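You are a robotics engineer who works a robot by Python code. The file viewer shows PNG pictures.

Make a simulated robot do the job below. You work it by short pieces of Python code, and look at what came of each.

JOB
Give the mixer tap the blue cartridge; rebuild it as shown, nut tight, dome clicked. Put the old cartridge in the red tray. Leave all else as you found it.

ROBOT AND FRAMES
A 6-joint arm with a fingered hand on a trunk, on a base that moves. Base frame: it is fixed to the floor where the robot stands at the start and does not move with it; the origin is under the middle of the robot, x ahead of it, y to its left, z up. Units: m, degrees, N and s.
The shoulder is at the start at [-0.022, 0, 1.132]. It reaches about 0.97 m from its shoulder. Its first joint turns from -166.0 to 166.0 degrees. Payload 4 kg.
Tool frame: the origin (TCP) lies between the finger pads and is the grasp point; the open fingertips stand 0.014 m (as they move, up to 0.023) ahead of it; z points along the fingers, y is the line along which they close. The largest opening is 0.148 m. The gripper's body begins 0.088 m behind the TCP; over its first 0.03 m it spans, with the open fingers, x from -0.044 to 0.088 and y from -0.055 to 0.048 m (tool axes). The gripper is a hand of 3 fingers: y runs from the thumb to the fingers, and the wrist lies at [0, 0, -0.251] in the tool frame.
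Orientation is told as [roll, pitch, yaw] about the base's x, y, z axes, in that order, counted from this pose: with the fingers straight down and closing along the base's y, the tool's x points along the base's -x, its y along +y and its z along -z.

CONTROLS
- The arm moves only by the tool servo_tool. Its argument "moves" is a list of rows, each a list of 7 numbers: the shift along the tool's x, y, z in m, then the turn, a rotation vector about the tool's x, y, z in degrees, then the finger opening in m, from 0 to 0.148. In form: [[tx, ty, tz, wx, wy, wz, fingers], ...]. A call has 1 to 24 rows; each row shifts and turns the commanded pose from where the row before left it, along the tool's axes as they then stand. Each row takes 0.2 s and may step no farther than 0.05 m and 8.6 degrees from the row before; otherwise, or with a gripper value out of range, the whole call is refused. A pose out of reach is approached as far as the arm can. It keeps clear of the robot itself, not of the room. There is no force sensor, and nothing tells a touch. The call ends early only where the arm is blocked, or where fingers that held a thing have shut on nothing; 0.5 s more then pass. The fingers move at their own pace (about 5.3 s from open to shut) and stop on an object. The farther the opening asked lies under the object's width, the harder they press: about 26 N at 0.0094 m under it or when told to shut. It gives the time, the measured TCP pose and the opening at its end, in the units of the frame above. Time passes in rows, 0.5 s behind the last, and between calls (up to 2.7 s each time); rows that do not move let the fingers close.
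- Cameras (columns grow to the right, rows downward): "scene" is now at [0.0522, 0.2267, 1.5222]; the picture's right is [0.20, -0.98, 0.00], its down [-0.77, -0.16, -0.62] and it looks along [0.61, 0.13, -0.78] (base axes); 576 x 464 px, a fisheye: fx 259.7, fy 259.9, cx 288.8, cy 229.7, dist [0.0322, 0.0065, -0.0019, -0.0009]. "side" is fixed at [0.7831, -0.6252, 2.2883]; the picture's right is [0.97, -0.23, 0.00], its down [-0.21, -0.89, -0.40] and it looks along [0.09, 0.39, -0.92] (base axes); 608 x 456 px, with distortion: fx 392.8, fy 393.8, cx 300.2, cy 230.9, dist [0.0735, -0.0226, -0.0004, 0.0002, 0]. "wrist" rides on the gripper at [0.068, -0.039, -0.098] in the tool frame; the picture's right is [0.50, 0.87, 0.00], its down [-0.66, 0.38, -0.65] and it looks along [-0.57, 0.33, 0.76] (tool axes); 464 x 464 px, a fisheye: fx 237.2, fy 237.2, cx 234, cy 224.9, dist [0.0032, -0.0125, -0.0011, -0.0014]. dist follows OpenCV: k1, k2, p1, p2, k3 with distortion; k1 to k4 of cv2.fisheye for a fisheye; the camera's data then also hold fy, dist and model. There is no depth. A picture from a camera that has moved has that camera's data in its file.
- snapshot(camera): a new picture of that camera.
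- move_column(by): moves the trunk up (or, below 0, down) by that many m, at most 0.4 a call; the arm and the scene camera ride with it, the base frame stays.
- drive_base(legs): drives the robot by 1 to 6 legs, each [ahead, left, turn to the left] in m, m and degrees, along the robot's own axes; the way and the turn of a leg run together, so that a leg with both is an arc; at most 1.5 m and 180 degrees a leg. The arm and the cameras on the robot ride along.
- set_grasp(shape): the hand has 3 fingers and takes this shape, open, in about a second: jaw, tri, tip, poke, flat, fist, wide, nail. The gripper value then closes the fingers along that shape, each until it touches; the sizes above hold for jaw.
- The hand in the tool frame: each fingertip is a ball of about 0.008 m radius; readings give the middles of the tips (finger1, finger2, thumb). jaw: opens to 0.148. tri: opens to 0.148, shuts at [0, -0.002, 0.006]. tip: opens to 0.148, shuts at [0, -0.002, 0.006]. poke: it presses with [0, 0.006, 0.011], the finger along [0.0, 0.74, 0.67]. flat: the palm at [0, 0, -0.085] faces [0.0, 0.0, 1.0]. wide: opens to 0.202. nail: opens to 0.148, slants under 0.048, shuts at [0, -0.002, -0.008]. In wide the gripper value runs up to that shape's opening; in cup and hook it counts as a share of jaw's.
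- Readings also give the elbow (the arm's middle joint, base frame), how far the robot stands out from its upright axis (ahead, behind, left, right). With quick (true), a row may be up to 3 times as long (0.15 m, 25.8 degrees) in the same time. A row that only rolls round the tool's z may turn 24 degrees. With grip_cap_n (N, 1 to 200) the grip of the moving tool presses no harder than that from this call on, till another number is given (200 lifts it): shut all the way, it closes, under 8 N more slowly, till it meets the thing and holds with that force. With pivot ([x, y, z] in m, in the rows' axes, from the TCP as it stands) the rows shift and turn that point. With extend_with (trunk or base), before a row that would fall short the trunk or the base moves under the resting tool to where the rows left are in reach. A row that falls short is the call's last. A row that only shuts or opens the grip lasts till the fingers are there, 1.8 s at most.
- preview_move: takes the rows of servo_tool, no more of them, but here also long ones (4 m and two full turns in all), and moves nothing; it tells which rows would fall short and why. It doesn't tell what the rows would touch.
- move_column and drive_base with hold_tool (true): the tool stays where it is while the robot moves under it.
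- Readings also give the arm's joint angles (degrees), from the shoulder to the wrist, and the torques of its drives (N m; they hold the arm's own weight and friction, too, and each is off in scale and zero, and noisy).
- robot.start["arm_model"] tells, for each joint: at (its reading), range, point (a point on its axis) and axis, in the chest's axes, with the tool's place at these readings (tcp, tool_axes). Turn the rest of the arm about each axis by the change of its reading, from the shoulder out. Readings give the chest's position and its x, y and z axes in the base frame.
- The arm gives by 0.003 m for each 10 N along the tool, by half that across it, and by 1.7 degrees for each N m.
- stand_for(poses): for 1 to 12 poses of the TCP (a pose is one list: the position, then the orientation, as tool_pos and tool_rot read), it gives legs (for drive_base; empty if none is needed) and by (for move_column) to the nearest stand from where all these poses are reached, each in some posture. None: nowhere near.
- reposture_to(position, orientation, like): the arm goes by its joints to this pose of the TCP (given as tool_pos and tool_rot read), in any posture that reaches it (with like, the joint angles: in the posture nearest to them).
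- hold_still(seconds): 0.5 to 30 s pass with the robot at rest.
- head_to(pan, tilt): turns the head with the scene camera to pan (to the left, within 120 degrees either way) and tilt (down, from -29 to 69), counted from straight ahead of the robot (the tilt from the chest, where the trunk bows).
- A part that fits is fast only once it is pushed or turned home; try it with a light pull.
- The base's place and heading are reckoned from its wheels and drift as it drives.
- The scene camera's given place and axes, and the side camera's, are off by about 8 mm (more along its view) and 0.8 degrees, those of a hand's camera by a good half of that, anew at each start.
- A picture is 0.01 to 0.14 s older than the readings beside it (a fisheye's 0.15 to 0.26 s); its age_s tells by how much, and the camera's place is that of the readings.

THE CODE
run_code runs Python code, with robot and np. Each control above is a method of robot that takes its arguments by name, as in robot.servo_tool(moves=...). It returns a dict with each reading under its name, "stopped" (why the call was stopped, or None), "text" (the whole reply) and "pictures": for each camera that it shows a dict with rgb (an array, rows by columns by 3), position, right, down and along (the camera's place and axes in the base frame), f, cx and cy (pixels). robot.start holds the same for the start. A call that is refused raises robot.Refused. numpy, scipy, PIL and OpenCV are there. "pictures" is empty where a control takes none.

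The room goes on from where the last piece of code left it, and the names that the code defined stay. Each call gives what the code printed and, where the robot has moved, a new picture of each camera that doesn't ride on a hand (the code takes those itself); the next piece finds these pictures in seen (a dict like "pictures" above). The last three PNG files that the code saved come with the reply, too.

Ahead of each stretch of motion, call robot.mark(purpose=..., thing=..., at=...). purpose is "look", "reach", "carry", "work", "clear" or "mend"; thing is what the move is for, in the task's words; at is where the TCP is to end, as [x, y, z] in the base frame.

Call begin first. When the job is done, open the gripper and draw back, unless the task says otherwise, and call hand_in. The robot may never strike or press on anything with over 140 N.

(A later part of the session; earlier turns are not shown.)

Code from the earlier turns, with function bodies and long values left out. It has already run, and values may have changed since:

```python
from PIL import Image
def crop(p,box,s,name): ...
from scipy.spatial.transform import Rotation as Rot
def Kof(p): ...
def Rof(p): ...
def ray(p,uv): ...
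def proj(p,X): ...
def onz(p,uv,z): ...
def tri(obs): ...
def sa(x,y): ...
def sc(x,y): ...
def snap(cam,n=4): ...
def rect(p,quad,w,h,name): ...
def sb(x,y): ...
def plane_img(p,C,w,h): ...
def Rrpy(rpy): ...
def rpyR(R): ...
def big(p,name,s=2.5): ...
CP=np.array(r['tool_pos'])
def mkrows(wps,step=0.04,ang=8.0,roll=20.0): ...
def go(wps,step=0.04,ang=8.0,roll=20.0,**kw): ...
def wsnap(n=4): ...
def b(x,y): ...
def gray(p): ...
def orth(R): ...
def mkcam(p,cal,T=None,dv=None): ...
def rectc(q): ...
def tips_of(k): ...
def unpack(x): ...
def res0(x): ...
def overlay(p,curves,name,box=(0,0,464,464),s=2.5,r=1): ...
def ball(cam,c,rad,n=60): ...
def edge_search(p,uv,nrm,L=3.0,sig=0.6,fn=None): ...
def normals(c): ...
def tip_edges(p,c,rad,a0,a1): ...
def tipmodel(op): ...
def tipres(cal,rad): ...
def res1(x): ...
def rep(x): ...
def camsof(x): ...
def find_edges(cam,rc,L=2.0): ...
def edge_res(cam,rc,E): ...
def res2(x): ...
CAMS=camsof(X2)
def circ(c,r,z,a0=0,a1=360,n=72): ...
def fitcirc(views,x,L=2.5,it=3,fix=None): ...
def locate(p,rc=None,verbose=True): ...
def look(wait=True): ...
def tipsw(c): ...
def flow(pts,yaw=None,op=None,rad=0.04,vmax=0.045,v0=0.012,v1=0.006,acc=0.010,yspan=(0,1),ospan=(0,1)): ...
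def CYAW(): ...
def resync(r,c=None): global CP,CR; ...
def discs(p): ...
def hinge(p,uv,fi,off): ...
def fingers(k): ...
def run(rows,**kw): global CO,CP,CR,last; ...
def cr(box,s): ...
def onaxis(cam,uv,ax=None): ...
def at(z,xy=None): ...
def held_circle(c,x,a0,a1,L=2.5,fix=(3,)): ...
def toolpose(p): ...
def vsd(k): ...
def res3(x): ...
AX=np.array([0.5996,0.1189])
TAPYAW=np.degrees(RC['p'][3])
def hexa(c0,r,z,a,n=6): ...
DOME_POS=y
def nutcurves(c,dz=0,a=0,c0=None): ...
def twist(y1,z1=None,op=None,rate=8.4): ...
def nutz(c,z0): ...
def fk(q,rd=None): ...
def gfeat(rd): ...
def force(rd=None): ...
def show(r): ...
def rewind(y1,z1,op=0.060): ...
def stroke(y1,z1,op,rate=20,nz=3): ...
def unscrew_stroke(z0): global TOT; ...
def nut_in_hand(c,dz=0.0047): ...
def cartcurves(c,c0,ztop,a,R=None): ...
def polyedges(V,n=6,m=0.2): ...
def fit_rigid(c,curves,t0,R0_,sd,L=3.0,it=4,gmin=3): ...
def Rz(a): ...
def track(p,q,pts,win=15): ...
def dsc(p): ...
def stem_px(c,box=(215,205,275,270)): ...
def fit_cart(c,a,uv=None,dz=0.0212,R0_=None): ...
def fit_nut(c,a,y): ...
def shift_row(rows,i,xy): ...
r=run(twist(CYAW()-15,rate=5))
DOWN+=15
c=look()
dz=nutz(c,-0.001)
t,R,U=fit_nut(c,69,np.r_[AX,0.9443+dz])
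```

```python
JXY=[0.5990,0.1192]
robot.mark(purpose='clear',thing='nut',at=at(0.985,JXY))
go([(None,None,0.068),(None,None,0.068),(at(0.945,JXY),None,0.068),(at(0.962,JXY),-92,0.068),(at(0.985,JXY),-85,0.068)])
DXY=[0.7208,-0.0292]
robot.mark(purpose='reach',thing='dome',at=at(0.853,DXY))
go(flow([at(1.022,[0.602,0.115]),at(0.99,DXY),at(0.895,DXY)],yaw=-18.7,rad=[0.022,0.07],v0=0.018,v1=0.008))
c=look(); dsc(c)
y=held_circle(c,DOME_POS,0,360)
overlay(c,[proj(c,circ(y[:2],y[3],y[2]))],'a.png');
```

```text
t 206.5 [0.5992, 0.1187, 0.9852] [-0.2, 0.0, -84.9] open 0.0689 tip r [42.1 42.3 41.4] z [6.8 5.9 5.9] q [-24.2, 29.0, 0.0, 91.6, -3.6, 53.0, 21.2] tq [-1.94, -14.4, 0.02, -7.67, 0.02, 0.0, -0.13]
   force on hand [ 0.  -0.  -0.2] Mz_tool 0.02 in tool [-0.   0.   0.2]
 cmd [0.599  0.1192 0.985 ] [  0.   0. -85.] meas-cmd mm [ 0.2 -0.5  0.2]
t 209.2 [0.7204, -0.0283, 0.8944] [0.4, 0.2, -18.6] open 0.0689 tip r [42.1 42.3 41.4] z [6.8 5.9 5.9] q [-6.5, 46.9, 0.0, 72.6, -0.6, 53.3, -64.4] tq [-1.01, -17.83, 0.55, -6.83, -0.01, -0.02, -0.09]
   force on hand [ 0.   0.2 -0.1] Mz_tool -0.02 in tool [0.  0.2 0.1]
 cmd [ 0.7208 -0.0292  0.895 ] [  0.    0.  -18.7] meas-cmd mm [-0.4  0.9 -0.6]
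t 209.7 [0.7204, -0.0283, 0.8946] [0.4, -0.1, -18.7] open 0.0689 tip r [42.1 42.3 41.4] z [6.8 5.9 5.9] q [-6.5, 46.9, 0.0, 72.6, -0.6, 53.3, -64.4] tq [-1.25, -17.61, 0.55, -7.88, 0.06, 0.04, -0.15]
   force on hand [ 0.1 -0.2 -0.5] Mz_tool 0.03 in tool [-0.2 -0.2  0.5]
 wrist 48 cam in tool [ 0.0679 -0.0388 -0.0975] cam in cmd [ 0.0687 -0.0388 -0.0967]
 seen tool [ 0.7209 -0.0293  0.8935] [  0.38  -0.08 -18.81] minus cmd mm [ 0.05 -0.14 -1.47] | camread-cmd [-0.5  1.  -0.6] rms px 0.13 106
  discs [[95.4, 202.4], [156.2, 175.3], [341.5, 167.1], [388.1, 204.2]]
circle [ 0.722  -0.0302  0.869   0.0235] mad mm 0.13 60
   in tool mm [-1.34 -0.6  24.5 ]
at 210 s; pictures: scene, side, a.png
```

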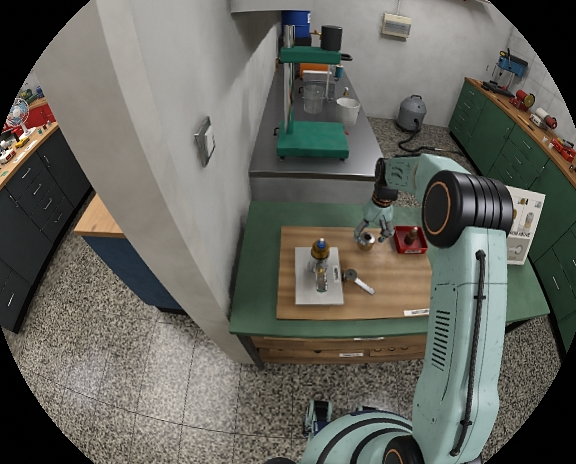

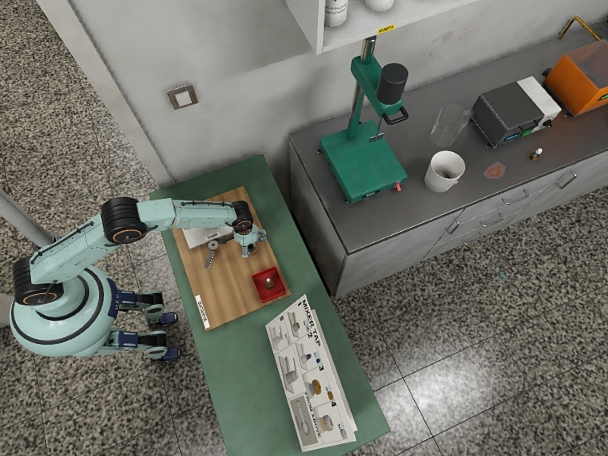

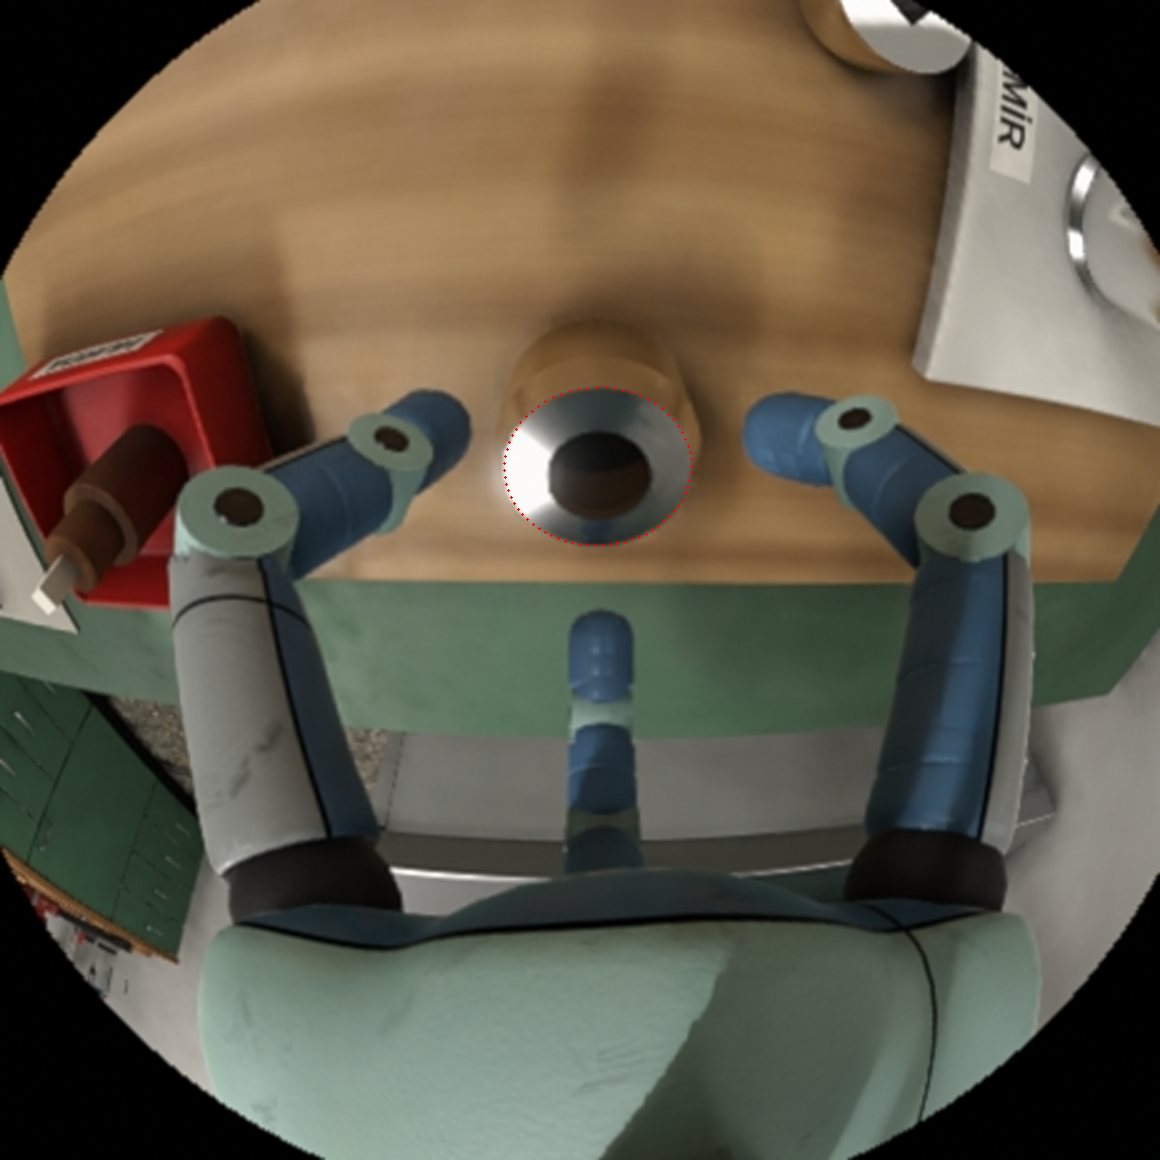

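```python
DXY=[0.7218,-0.0300]
go(flow([at(0.882,DXY),at(0.8535,DXY)],op=0.066,rad=0.005)+[(None,None,0.047)],grip_cap_n=7.5)
robot.mark(purpose='carry',thing='dome',at=at(0.94,JXY))
go(flow([at(0.866,DXY)],v0=0.003,acc=0.004))
c=look(); y=held_circle(c,[*c['t'][:2],c['t'][2]+0.017,0.0235],0,360); dsc(c)
overlay(c,[proj(c,circ(y[:2],r_,z_+y[2])) for r_,z_ in ((0.0273,-0.0105),(0.0235,0),(0.0130,0.0015),(0.0273,-0.040))],'a.png',(150,120,330,290),6);
```

```text
t 211.7 [0.7211, -0.0288, 0.8528] [0.4, -0.1, -18.7] open 0.0512 tip r [32.4 33.8 32.3] z [5.2 4.8 6.2] q [-6.4, 50.9, 0.0, 72.1, -0.6, 49.8, -64.4] tq [-1.26, -17.62, 0.5, -7.88, -0.04, 0.0, -0.1]
   force on hand [-0.1  0.2 -0.3] Mz_tool -0.0 in tool [0.2 0.2 0.3]
 cmd [ 0.7218 -0.03    0.8535] [  0.    0.  -18.7] meas-cmd mm [-0.7  1.2 -0.7]
t 212.7 [0.7216, -0.0305, 0.8657] [0.4, -0.1, -18.7] open 0.0512 tip r [32.4 33.8 32.3] z [5.2 4.8 6.2] q [-6.3, 49.7, 0.0, 72.2, -0.5, 50.8, -64.5] tq [-0.99, -17.82, 0.75, -7.8, -0.01, 0.1, -0.19]
   force on hand [ 0.3  0.1 -0.8] Mz_tool 0.06 in tool [-0.2  0.2  0.8]
 cmd [ 0.7218 -0.03    0.866 ] [  0.    0.  -18.7] meas-cmd mm [-0.2 -0.5 -0.3]
t 213.2 [0.7217, -0.0305, 0.8654] [0.4, -0.1, -18.7] open 0.0512 tip r [32.4 33.8 32.3] z [5.2 4.8 6.2] q [-6.3, 49.7, 0.0, 72.2, -0.6, 50.8, -64.5] tq [-1.07, -17.86, 0.2, -7.44, 0.01, -0.04, -0.17]
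   force on hand [-0.2 -0.  -0.3] Mz_tool 0.05 in tool [ 0.2 -0.1  0.3]
 wrist 49 cam in tool [ 0.0681 -0.0383 -0.0968] cam in cmd [ 0.0682 -0.0394 -0.0958]
 seen tool [ 0.7224 -0.0309  0.8646] [  0.41  -0.01 -18.82] minus cmd mm [ 0.6  -0.94 -1.37] | camread-cmd [-0.2 -0.1 -1.1] rms px 0.12 81
circle [ 0.7241 -0.0298  0.8818  0.0235] mad mm 0.19 57
   in tool mm [ -1.25   1.78 -17.16]
  discs [[110.4, 203.3], [173.1, 181.7], [326.2, 171.5]]
at 213 s; pictures: scene, side, a.png
```

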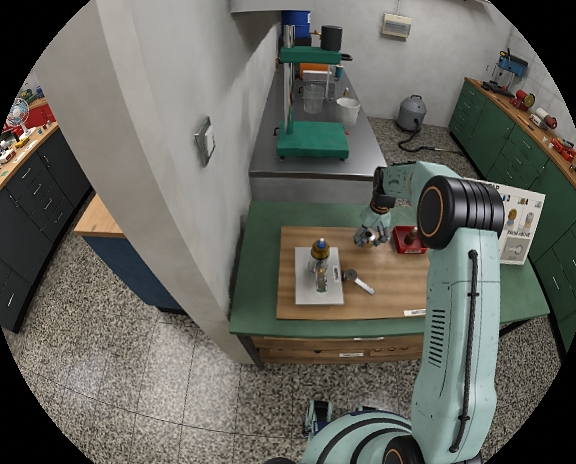

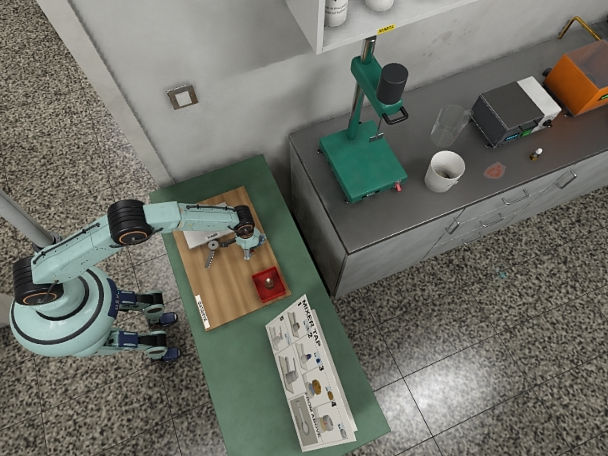

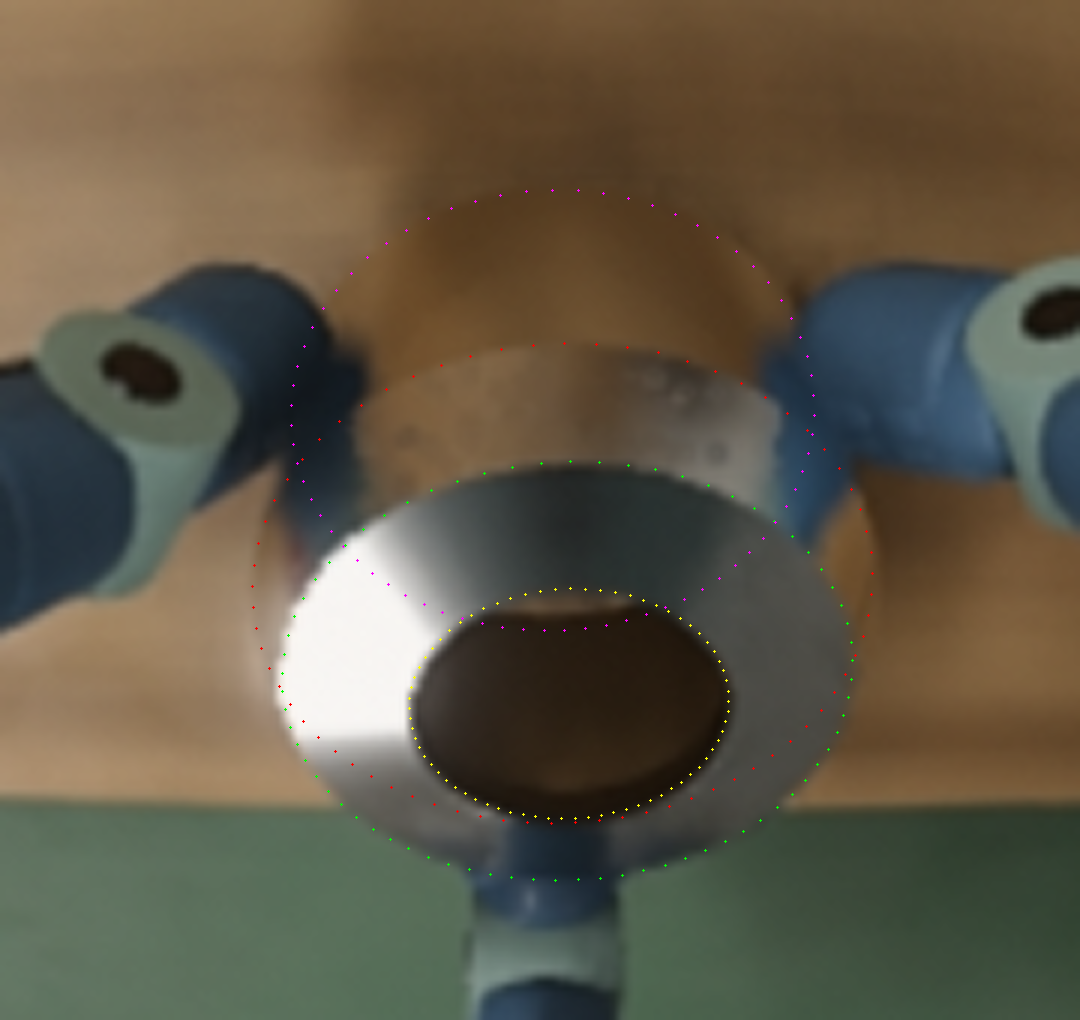

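```python
KXY=[0.5977,0.1180]
r=go(flow([at(1.03,[0.71,-0.015]),at(1.03,KXY),at(0.974,KXY)],rad=[0.07,0.02],vmax=0.03,v0=0.005,v1=0.004,acc=0.005))
c=look(); y=held_circle(c,[c['t'][0]+.0017,c['t'][1]+.0013,c['t'][2]+0.017,0.0235],0,360); dsc(c)
def fit_dome(c,y):
    ca=rpyR(c['R'])[2]+210
    cur=[circ((0,0),.0235,0,0,352,45),circ((0,0),.013,.0015,0,350,30),circ((0,0),.0273,-.0105,ca-35,ca+35,14),circ((0,0),.0273,-.0405,ca-45,ca+45,20)]
    t,R,U=fit_rigid(c,cur,np.array(y[:3]),np.eye(3),np.array([.002,.002,.002,.05,.05,.001]),L=2.0); print('  bottom',t-R[:,2]*.0405); return t,R,U
print('original'); held_circle(CAMS[11],[*AX,0.958,0.0235],0,360); held_circle(CAMS[10],[*AX,0.958,0.0235],0,360)
t,R,U=fit_dome(c,y)
overlay(c,U+[proj(c,circ(AX,.0272,.9186))],'a.png',(150,110,330,290),6);
```

```text
t 217.3 [0.5977, 0.1182, 0.9736] [0.2, 0.3, -18.8] open 0.0512 tip r [32.4 33.8 32.3] z [5.2 4.8 6.2] q [-24.1, 29.8, 0.0, 92.4, -3.3, 51.4, -45.1] tq [-2.04, -14.72, 0.54, -7.21, -0.01, -0.1, -0.09]
   force on hand [-0.3 -0.1 -0.2] Mz_tool -0.01 in tool [ 0.3 -0.2  0.2]
 cmd [0.5977 0.118  0.974 ] [  0.    0.  -18.7] meas-cmd mm [-0.   0.2 -0.4]
t 217.8 [0.5976, 0.1182, 0.9738] [0.2, 0.3, -18.8] open 0.0512 tip r [32.4 33.8 32.3] z [5.2 4.8 6.2] q [-24.1, 29.7, 0.0, 92.4, -3.3, 51.4, -45.1] tq [-2.4, -14.47, 0.1, -7.38, 0.02, -0.03, -0.12]
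   force on hand [ 0.  -0.3 -0.2] Mz_tool 0.03 in tool [-0.1 -0.3  0.2]
 wrist 50 cam in tool [ 0.066  -0.0382 -0.0962] cam in cmd [ 0.0657 -0.0383 -0.0962]
 seen tool [0.598  0.1173 0.9733] [  0.2    0.31 -18.8 ] minus cmd mm [ 0.34 -0.74 -0.73] | camread-cmd [ 0.8  0.4 -1. ] rms px 0.16 189
circle [0.6    0.1185 0.9903 0.0235] mad mm 0.17 52
   in tool mm [ -1.4    1.88 -17.04]
  discs [[110.5, 203.2], [173.3, 181.8], [326.2, 171.7], [376.0, 205.2]]
original
circle [0.5999 0.119  0.958  0.0235] mad mm 0.11 50
   in tool mm [  0.89   0.07 -17.71]
circle [0.5999 0.119  0.9576 0.0235] mad mm 0.1 60
   in tool mm [ 0.42  0.4  32.67]
 part [0.5995 0.1184 0.9911] [-0.    1.02  0.26] axis [ 0.0178 -0.0046  0.9998] mad px 0.28 in tool mm [ -0.94   1.58 -17.81]
  bottom [0.5988 0.1186 0.9506]
at 218 s; pictures: scene, side, a.png
```

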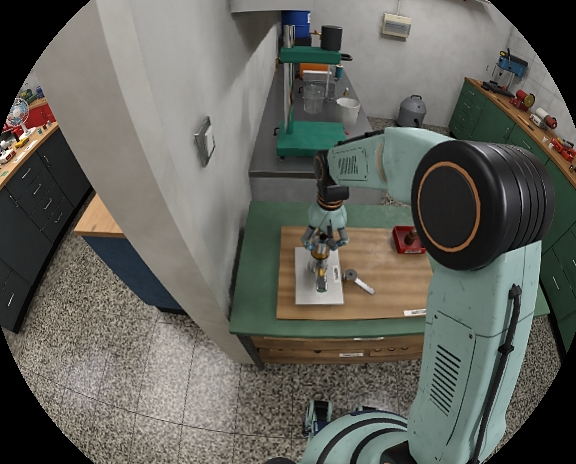

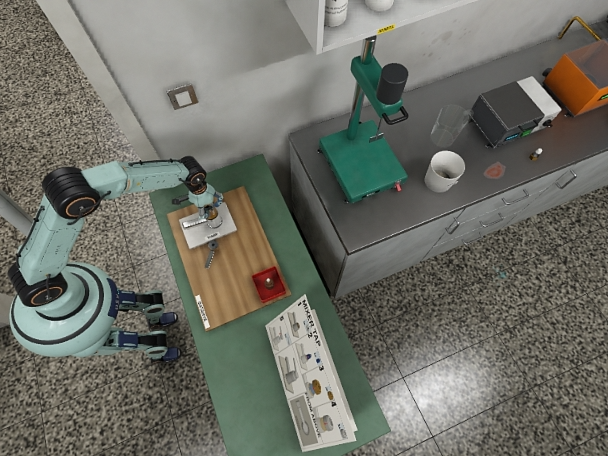

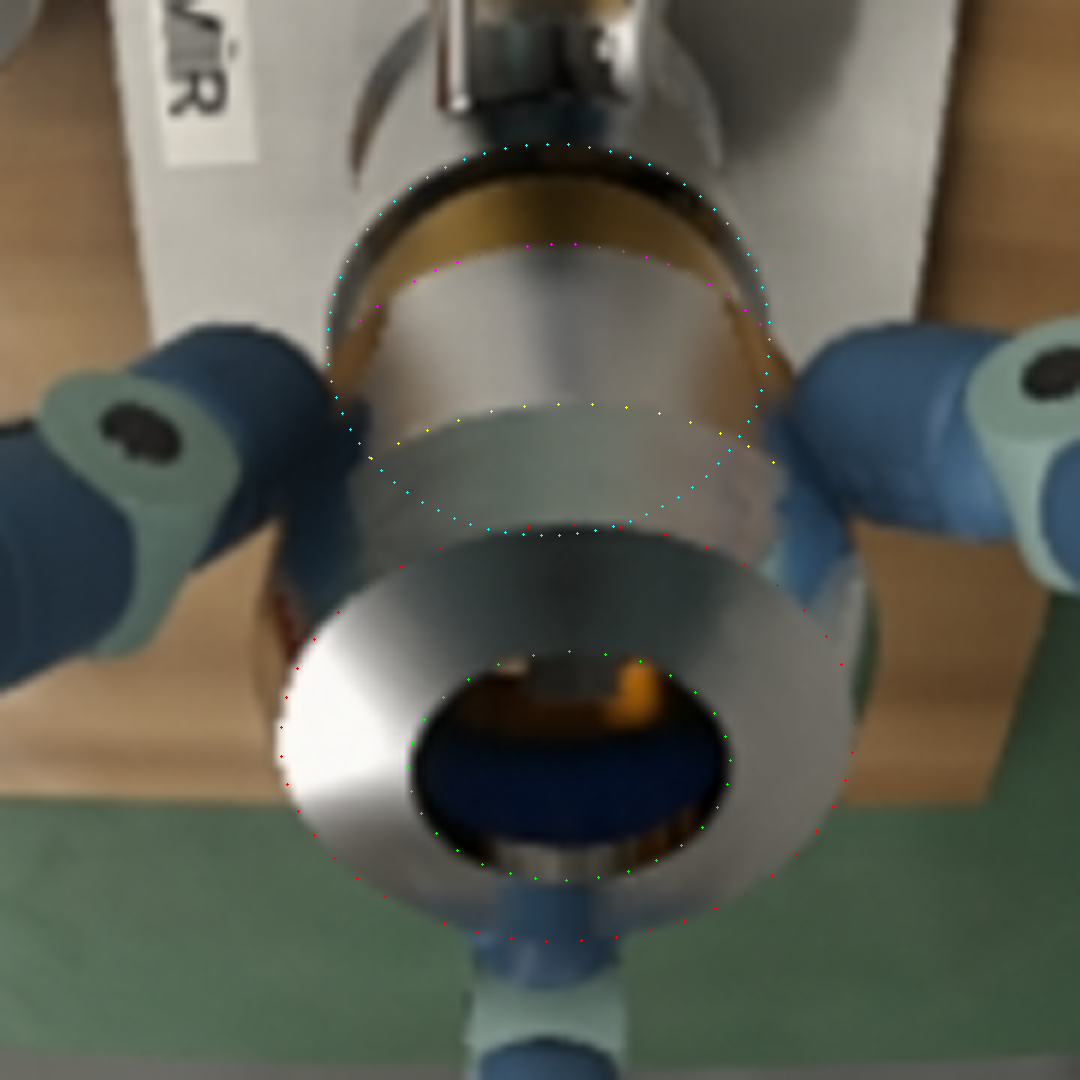

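```python
KXY=[0.5977,0.1184]
robot.mark(purpose='work',thing='dome',at=at(0.9415,KXY))
r=go([(at(0.971,KXY),None,None,0.0035),(at(0.959,KXY),None,None,0.003)])
if force()[0][2]<2:
    r=go([(at(0.946,KXY),None,None,0.0045),(at(0.934,KXY),None,None,0.002)],grip_cap_n=14)
c=look(); y=held_circle(c,[*AX,0.958,0.0235],0,360); dsc(c)
i1=crop(c,(170,120,310,290),4.5,'a.png');i0=crop(CAMS[11],(170,120,310,290),4.5,'a.png')
Image.fromarray(np.hstack([i0,i1])).save('a.png')
```

```text
t 219.2 [0.5983, 0.1178, 0.9599] [0.2, 0.3, -18.8] open 0.0509 tip r [33.9 33.8 32.3] z [5.8 4.8 6.2] q [-24.0, 31.0, 0.0, 92.9, -3.4, 49.6, -45.1] tq [-2.32, -14.46, 0.46, -6.87, 0.04, -0.02, -0.13]
   force on hand [ 0.1 -0.3  0.2] Mz_tool 0.03 in tool [-0.2 -0.3 -0.2]
 cmd [0.5977 0.1184 0.959 ] [  0.    0.  -18.7] meas-cmd mm [ 0.6 -0.6  0.9]
t 221.6 [0.5987, 0.1178, 0.9394] [0.3, 0.2, -18.8] open 0.0513 tip r [32.6 33.8 31.9] z [5.5 4.8 5.4] q [-23.8, 32.8, 0.0, 93.5, -3.4, 47.1, -45.1] tq [-1.84, -9.88, 0.42, -3.3, -0.06, 0.19, -0.13]
   force on hand [0.8 0.5 8.9] Mz_tool 0.04 in tool [-0.5  0.7 -8.9]
 cmd [0.5977 0.1184 0.934 ] [  0.    0.  -18.7] meas-cmd mm [ 1.  -0.6  5.4]
t 222.1 [0.5986, 0.1178, 0.9392] [0.4, 0.2, -18.8] open 0.0521 tip r [32.6 33.8 31.9] z [5.5 4.8 5.4] q [-23.9, 32.7, 0.0, 93.7, -3.5, 47.0, -45.0] tq [-2.07, -10.28, 0.68, -2.66, 0.07, 0.42, -0.12]
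   force on hand [1.9 0.4 8.1] Mz_tool 0.02 in tool [-1.7  1.  -8.1]
 wrist 51 cam in tool [ 0.0691 -0.039  -0.0962] cam in cmd [ 0.0678 -0.0398 -0.1014]
 seen tool [0.5985 0.117  0.9387] [  0.39   0.24 -18.85] minus cmd mm [ 0.75 -1.38  4.72] | camread-cmd [ 0.2 -0.4  4.4] rms px 0.15 174
circle [0.5999 0.1188 0.9578 0.0235] mad mm 0.09 52
   in tool mm [ -0.74   2.34 -19.12]
  discs [[110.4, 203.3], [174.2, 183.0], [326.4, 171.9], [375.8, 205.5]]
at 222 s; pictures: scene, side, a.png
```

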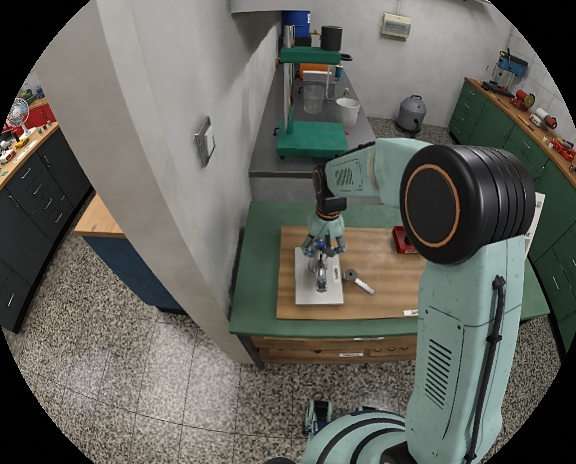

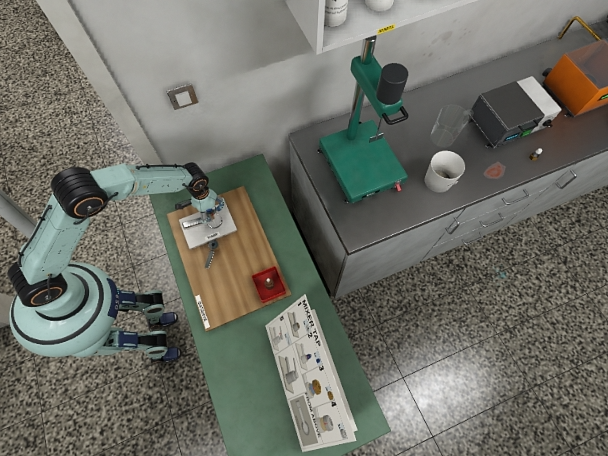

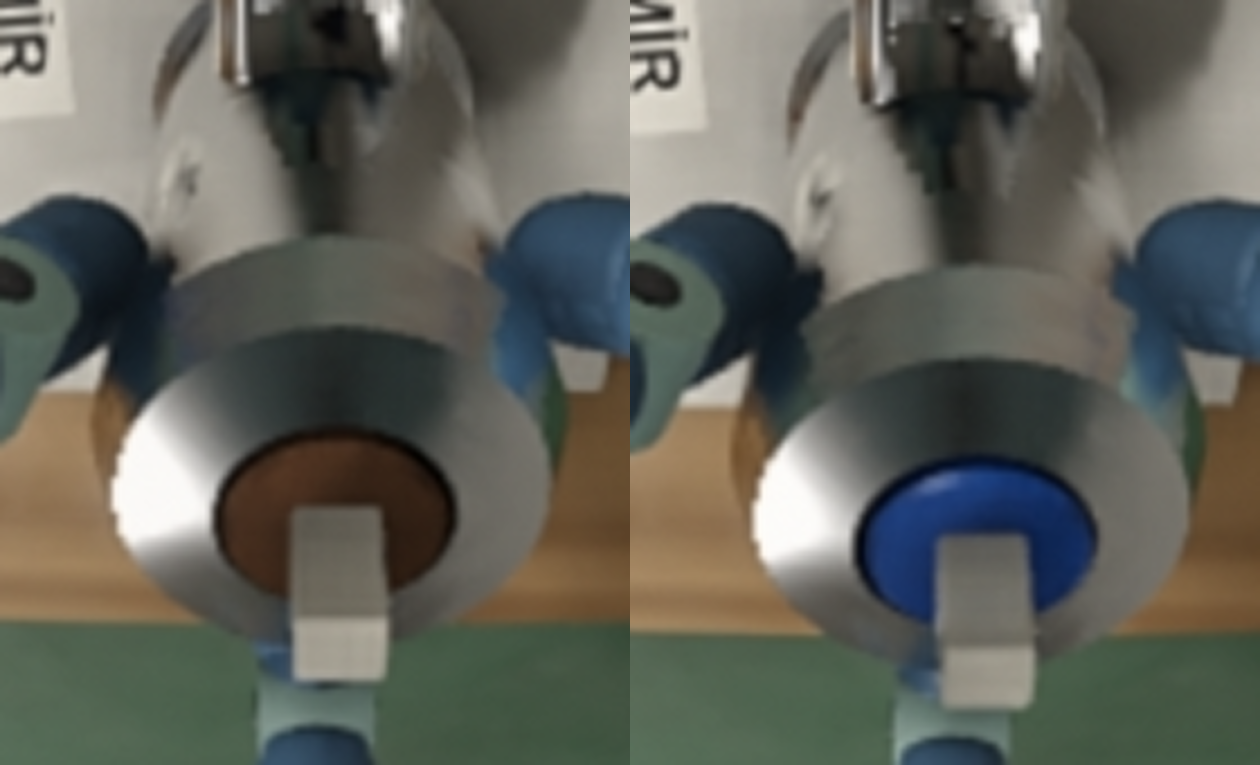

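```python
r=go([(at(0.930,KXY),None,None,0.002)])
zn=r['tool_pos'][2]
r=go([(at(zn+0.0015,KXY),None,None,0.003)])
n=0
while force()[0][2]>-2.2 and n<3:
    r=go([(at(CP[2]+0.0012,KXY),None,None,0.002)]); n+=1
c=look(); y=held_circle(c,[*AX,0.958,0.0235],0,360)
crop(c,(170,120,310,290),6,'a.png');
```

```text
t 223.0 [0.5978, 0.1188, 0.9399] [0.4, 0.1, -18.9] open 0.0518 tip r [32.6 32.7 31.9] z [5.5 4.5 5.4] q [-23.9, 32.9, 0.0, 93.5, -3.5, 46.9, -44.9] tq [-1.7, -7.1, 0.21, -1.25, 0.14, 0.01, -0.09]
   force on hand [ 0.5 -0.5 14.8] Mz_tool -0.02 in tool [ -0.6  -0.2 -14.8]
 cmd [0.5977 0.1184 0.93  ] [  0.    0.  -18.7] meas-cmd mm [0.1 0.4 9.9]
t 224.3 [0.5987, 0.1185, 0.9407] [0.2, 0.3, -18.9] open 0.0509 tip r [32.6 32.6 31.9] z [5.5 5.4 5.4] q [-23.9, 32.5, 0.0, 93.7, -3.5, 47.2, -45.0] tq [-2.85, -14.2, 0.06, -6.24, 0.05, 0.69, -0.16]
   force on hand [ 2.7  0.5 -0.7] Mz_tool 0.08 in tool [-2.4  1.4  0.7]
 cmd [0.5977 0.1184 0.9414] [  0.    0.  -18.7] meas-cmd mm [ 1.   0.1 -0.7]
t 224.9 [0.5986, 0.1184, 0.9411] [0.2, 0.4, -18.9] open 0.0501 tip r [33.  32.6 31.9] z [5.7 5.4 5.4] q [-24.0, 32.5, 0.0, 93.7, -3.6, 47.3, -45.0] tq [-2.09, -15.09, 0.13, -5.52, 0.19, 0.83, -0.07]
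   force on hand [ 3.4  0.9 -1.9] Mz_tool -0.04 in tool [-2.9  1.9  1.9]
 cmd [0.5977 0.1184 0.9426] [  0.    0.  -18.7] meas-cmd mm [ 0.9  0.  -1.5]
t 225.6 [0.5981, 0.1183, 0.9409] [0.2, 0.4, -18.9] open 0.0508 tip r [33.  32.6 31.9] z [5.7 5.4 5.4] q [-24.0, 32.4, 0.0, 93.7, -3.5, 47.4, -45.0] tq [-2.57, -16.42, 0.39, -6.81, 0.09, 0.73, -0.09]
   force on hand [ 2.9  0.8 -4.5] Mz_tool 0.0 in tool [-2.5  1.7  4.5]
 cmd [0.5977 0.1184 0.9438] [  0.    0.  -18.7] meas-cmd mm [ 0.4 -0.1 -2.9]
t 226.1 [0.598, 0.1181, 0.9409] [0.2, 0.4, -18.9] open 0.0503 tip r [33.  32.6 31.9] z [5.7 5.4 5.4] q [-23.9, 32.4, 0.0, 93.7, -3.5, 47.4, -44.9] tq [-2.79, -17.02, 0.24, -7.26, 0.08, 0.67, -0.12]
   force on hand [ 2.7  0.6 -5.6] Mz_tool 0.04 in tool [-2.4  1.4  5.6]
 wrist 52 cam in tool [ 0.068  -0.0404 -0.0969] cam in cmd [ 0.0671 -0.0407 -0.0943]
 seen tool [0.5982 0.1176 0.9408] [  0.15   0.3  -18.77] minus cmd mm [ 0.51 -0.82 -3.02] | camread-cmd [-0.  -0.8 -3.3] rms px 0.16 182
circle [0.6001 0.1192 0.9578 0.0235] mad mm 0.13 53
   in tool mm [ -1.18   2.14 -17.07]
at 226 s; pictures: scene, side, a.png
```

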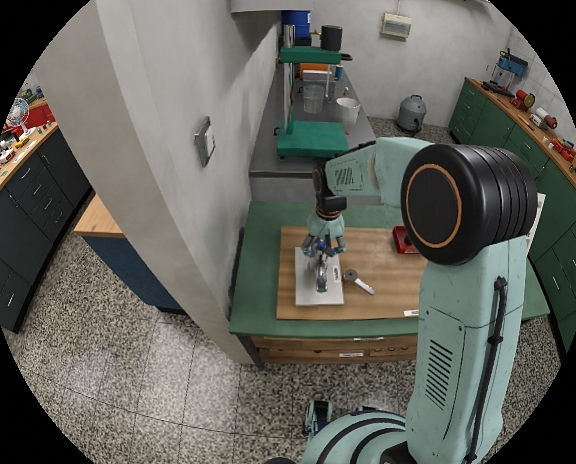

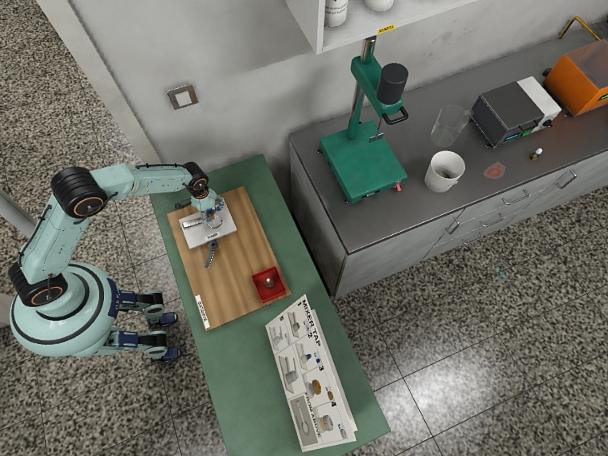

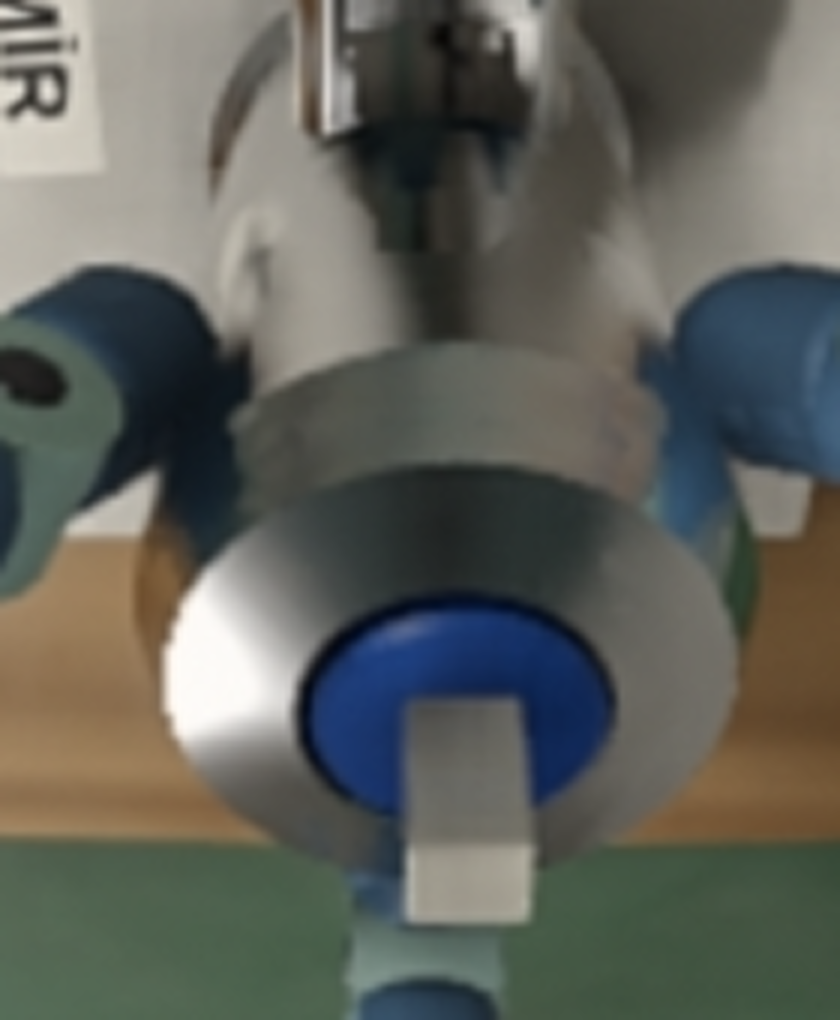

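```python
robot.mark(purpose='clear',thing='dome',at=at(0.985,JXY))
go([(at(0.9395,KXY),None,None,0.003),(None,None,0.070),(at(0.946,JXY),None,0.070),(at(0.962,JXY),None,0.070),(at(0.985,JXY),None,0.070)])
X,e=tri([(CAMS[9],b(827,48)),(CAMS[10],b(354,254)),(CAMS[28],b(448,121))]);print('socket',X,e)
LXY=[X[0]-0.0008,X[1]+0.0004]
robot.mark(purpose='mend',thing='mixer tap lever',at=at(0.852,LXY))
go(flow([at(1.018,[0.599,0.117]),at(1.015,LXY),at(0.895,LXY)],yaw=11,yspan=(0,0.55),op=0.056,rad=[0.02,0.03],v0=0.018,v1=0.008,vmax=0.035))
c=look(); big(c,'a.png')
Image.fromarray(np.hstack([crop(CAMS[31],(395,205,460,295),9,'b.png'),crop(CAMS[32],(130,190,205,280),9,'b.png')])).save('b.png')
```

```text
t 228.4 [0.5991, 0.119, 0.9858] [0.2, 0.4, -18.9] open 0.0702 tip r [42.  42.7 41.8] z [5.8 6.1 5.7] q [-24.2, 29.0, 0.0, 91.4, -3.2, 53.1, -45.1] tq [-1.88, -13.74, 0.33, -7.64, 0.06, 0.05, -0.17]
   force on hand [ 0.2 -0.2  0.7] Mz_tool 0.05 in tool [-0.3 -0.1 -0.7]
 cmd [0.599  0.1192 0.985 ] [  0.    0.  -18.7] meas-cmd mm [ 0.1 -0.2  0.8]
socket [0.5814 0.0148 0.8542] [array([-0. , -0.3]), array([ 0.1, -0.3]), array([-0.4,  0.4])]
t 230.8 [0.5805, 0.016, 0.8948] [0.2, 0.0, 11.3] open 0.0551 tip r [35.4 35.2 35.9] z [6.2 6.3 5.9] q [-13.5, 31.3, 0.0, 105.7, -2.5, 36.0, -85.7] tq [-1.68, -14.72, 0.12, -5.37, 0.0, -0.04, -0.16]
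   force on hand [ 0.1 -0.2 -2.3] Mz_tool 0.05 in tool [-0.1 -0.2  2.3]
 cmd [0.5806 0.0152 0.895 ] [ 0.  0. 11.] meas-cmd mm [-0.1  0.8 -0.2]
t 231.3 [0.5802, 0.0158, 0.8951] [0.2, -0.1, 11.3] open 0.0551 tip r [35.4 35.2 35.9] z [6.2 6.3 5.9] q [-13.5, 31.2, 0.0, 105.7, -2.5, 36.0, -85.7] tq [-1.35, -14.15, 0.49, -5.76, 0.0, 0.04, -0.15]
   force on hand [ 0.2  0.1 -1.7] Mz_tool 0.03 in tool [-0.2  0.1  1.7]
 wrist 53 cam in tool [ 0.0673 -0.0406 -0.0975] cam in cmd [ 0.0675 -0.0407 -0.0973]
 seen tool [0.5815 0.014  0.8935] [ 0.28 -0.11 11.27] minus cmd mm [ 0.93 -1.19 -1.5 ] | camread-cmd [-0.1 -0.1 -0. ] rms px 0.14 179
at 231 s; pictures: scene, side, a.png, b.png
```

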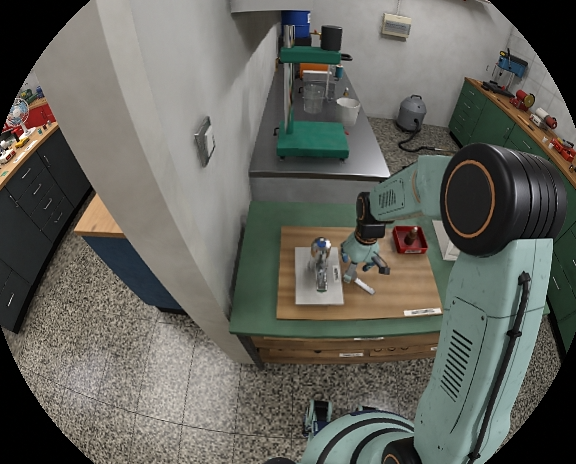

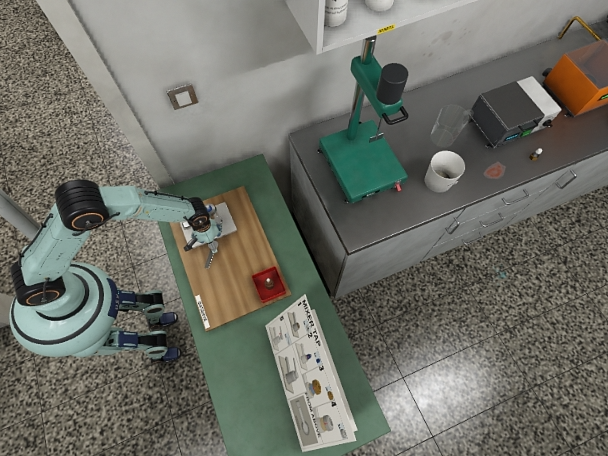

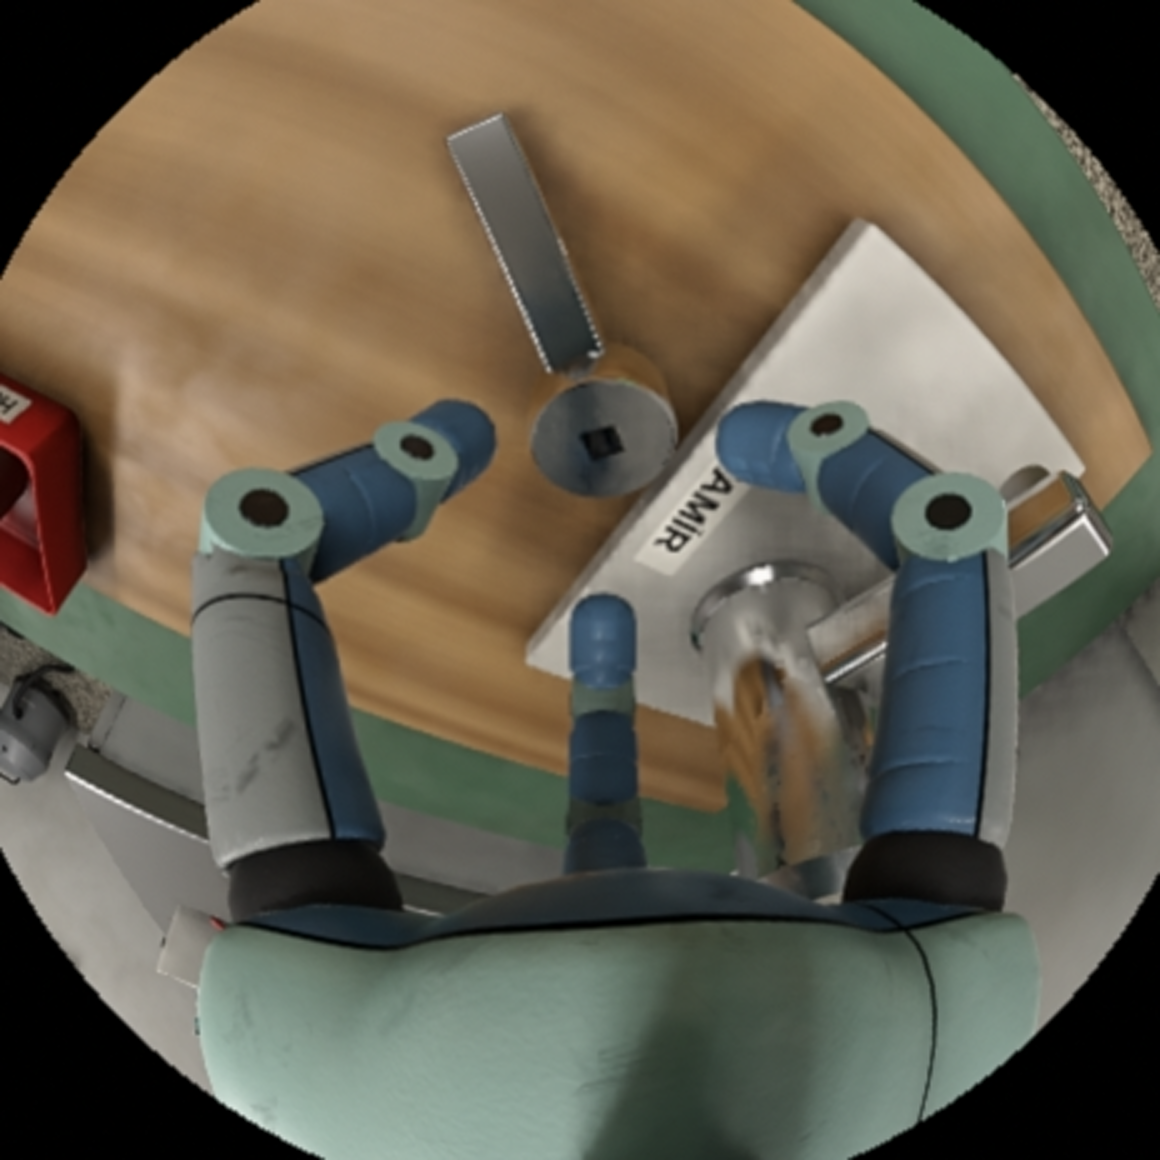

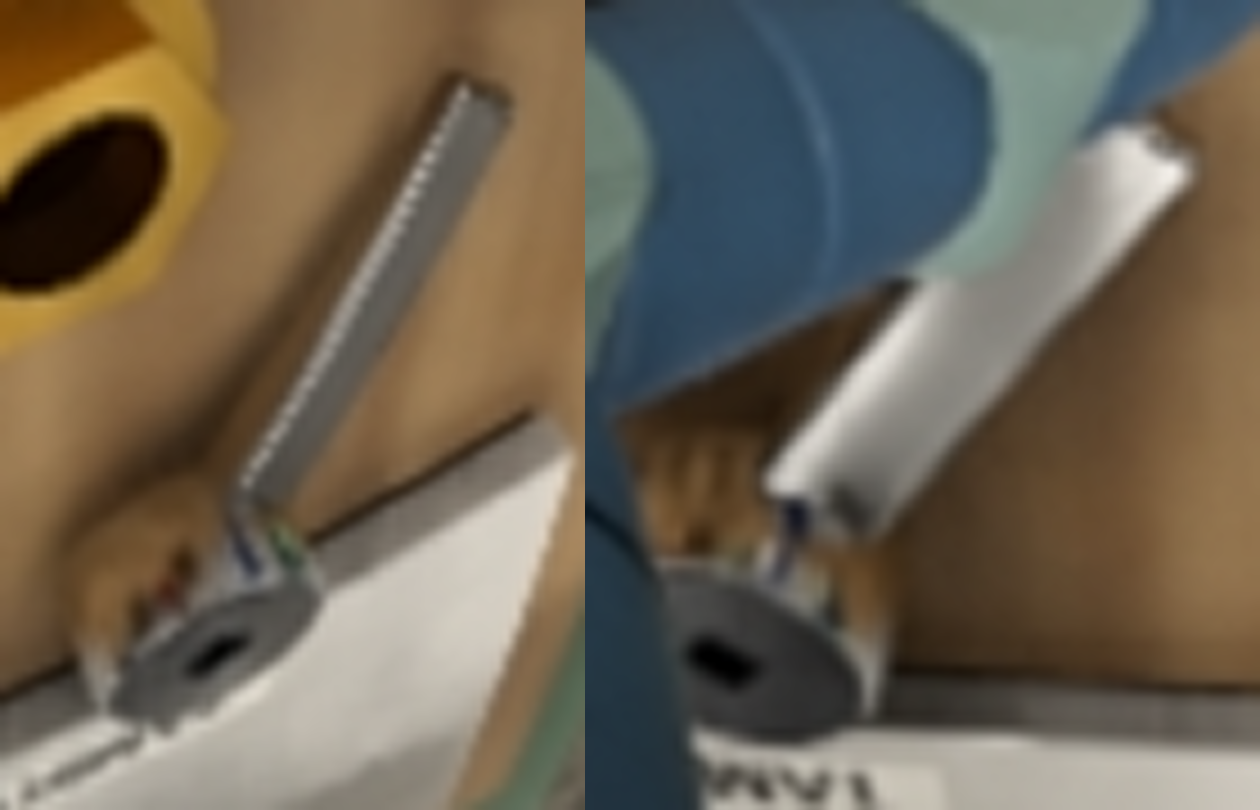

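```python
c53=c
u31=cr((395,205),9);u32=lambda x,y:cr((130,190),9)(x-585,y);ul=cr((75,45),12)
for n,o in {'tipA':[(c53,b(447,140)),(CAMS[31],u31(466,88)),(CAMS[10],ul(118,288))],'tipB':[(c53,b(503,115)),(CAMS[31],u31(512,108)),(CAMS[32],u32(1193,172)),(CAMS[10],ul(187,155))],
 'rootA':[(c53,b(551,373)),(CAMS[31],u31(240,490)),(CAMS[32],u32(770,487))],'rootB':[(c53,b(603,350)),(CAMS[32],u32(880,535))],
 'socket':[(c53,b(603,441)),(CAMS[31],u31(216,655)),(CAMS[32],u32(720,664)),(CAMS[10],b(354,254)),(CAMS[28],b(448,121))]}.items():
    print(n,*tri(o))
def seg(a,e,n=14): return np.array(a)+(np.array(e)-np.array(a))*np.linspace(0,1,n)[:,None]
def lever_model():
    L=0.090;w=0.010;C=[circ((0,0),.019,0),circ((0,0),.0205,.018),circ((0,0),.018,.024),hexa((0,0),.0066,0,45,4)]
    C.append(np.concatenate([seg([.018,s*w,z0],[L,s*w,z1]) for s in(-1,1) for z0,z1 in((.0225,.0305),(.0145,.0225))]+[seg([L,-w,z],[L,w,z],6) for z in(.0305,.0225)]))
    return C
def Rlever(az_,pitch,flip):
    R=Rz(az_)@Rot.from_euler('y',pitch,degrees=True).as_matrix()
    return R@np.diag([1,-1,-1]) if flip else R
def levercurves(c,t,R): return [proj(c,X@R.T+t) for X in lever_model()]
LT=np.array([0.5815,0.0145,0.8540]);LR=Rlever(241.5,-3.7,True)
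i1=overlay(c53,levercurves(c53,LT,LR),'a.png',(165,35,285,210),6)
i2=overlay(CAMS[31],levercurves(CAMS[31],LT,LR),'b.png',(395,205,460,295),9);i3=overlay(CAMS[32],levercurves(CAMS[32],LT,LR),'b.png',(130,190,205,280),9)
Image.fromarray(np.hstack([i2,i3])).save('b.png')
overlay(CAMS[6],levercurves(CAMS[6],np.r_[AX,0.9605],Rlever(TAPYAW+180,0,False)),'c.png',(170,10,310,270),4);
```

```text
tipA [ 0.5464 -0.0689  0.8343] [array([-0.1, -1.2]), array([-0.4,  0.5]), array([-0.,  0.])]
tipB [ 0.5331 -0.0612  0.8345] [array([ 0.1, -0.2]), array([0.1, 0.4]), array([-0.1, -0.6]), array([ 0.1, -0.1])]
rootA [ 0.5777 -0.0071  0.8429] [array([ 0.2, -2.2]), array([-0.4,  1.3]), array([-0.1, -0.4])]
rootB [0.5643 0.0002 0.8416] [array([ 0.6, -0.9]), array([-0.6,  0.1])]
socket [0.5812 0.0148 0.8546] [array([0.3, 0.6]), array([0.1, 0.1]), array([ 0.2, -0.4]), array([-0.1, -0.3]), array([-0.4,  0.3])]
at 231 s; pictures: a.png, b.png, c.png
```

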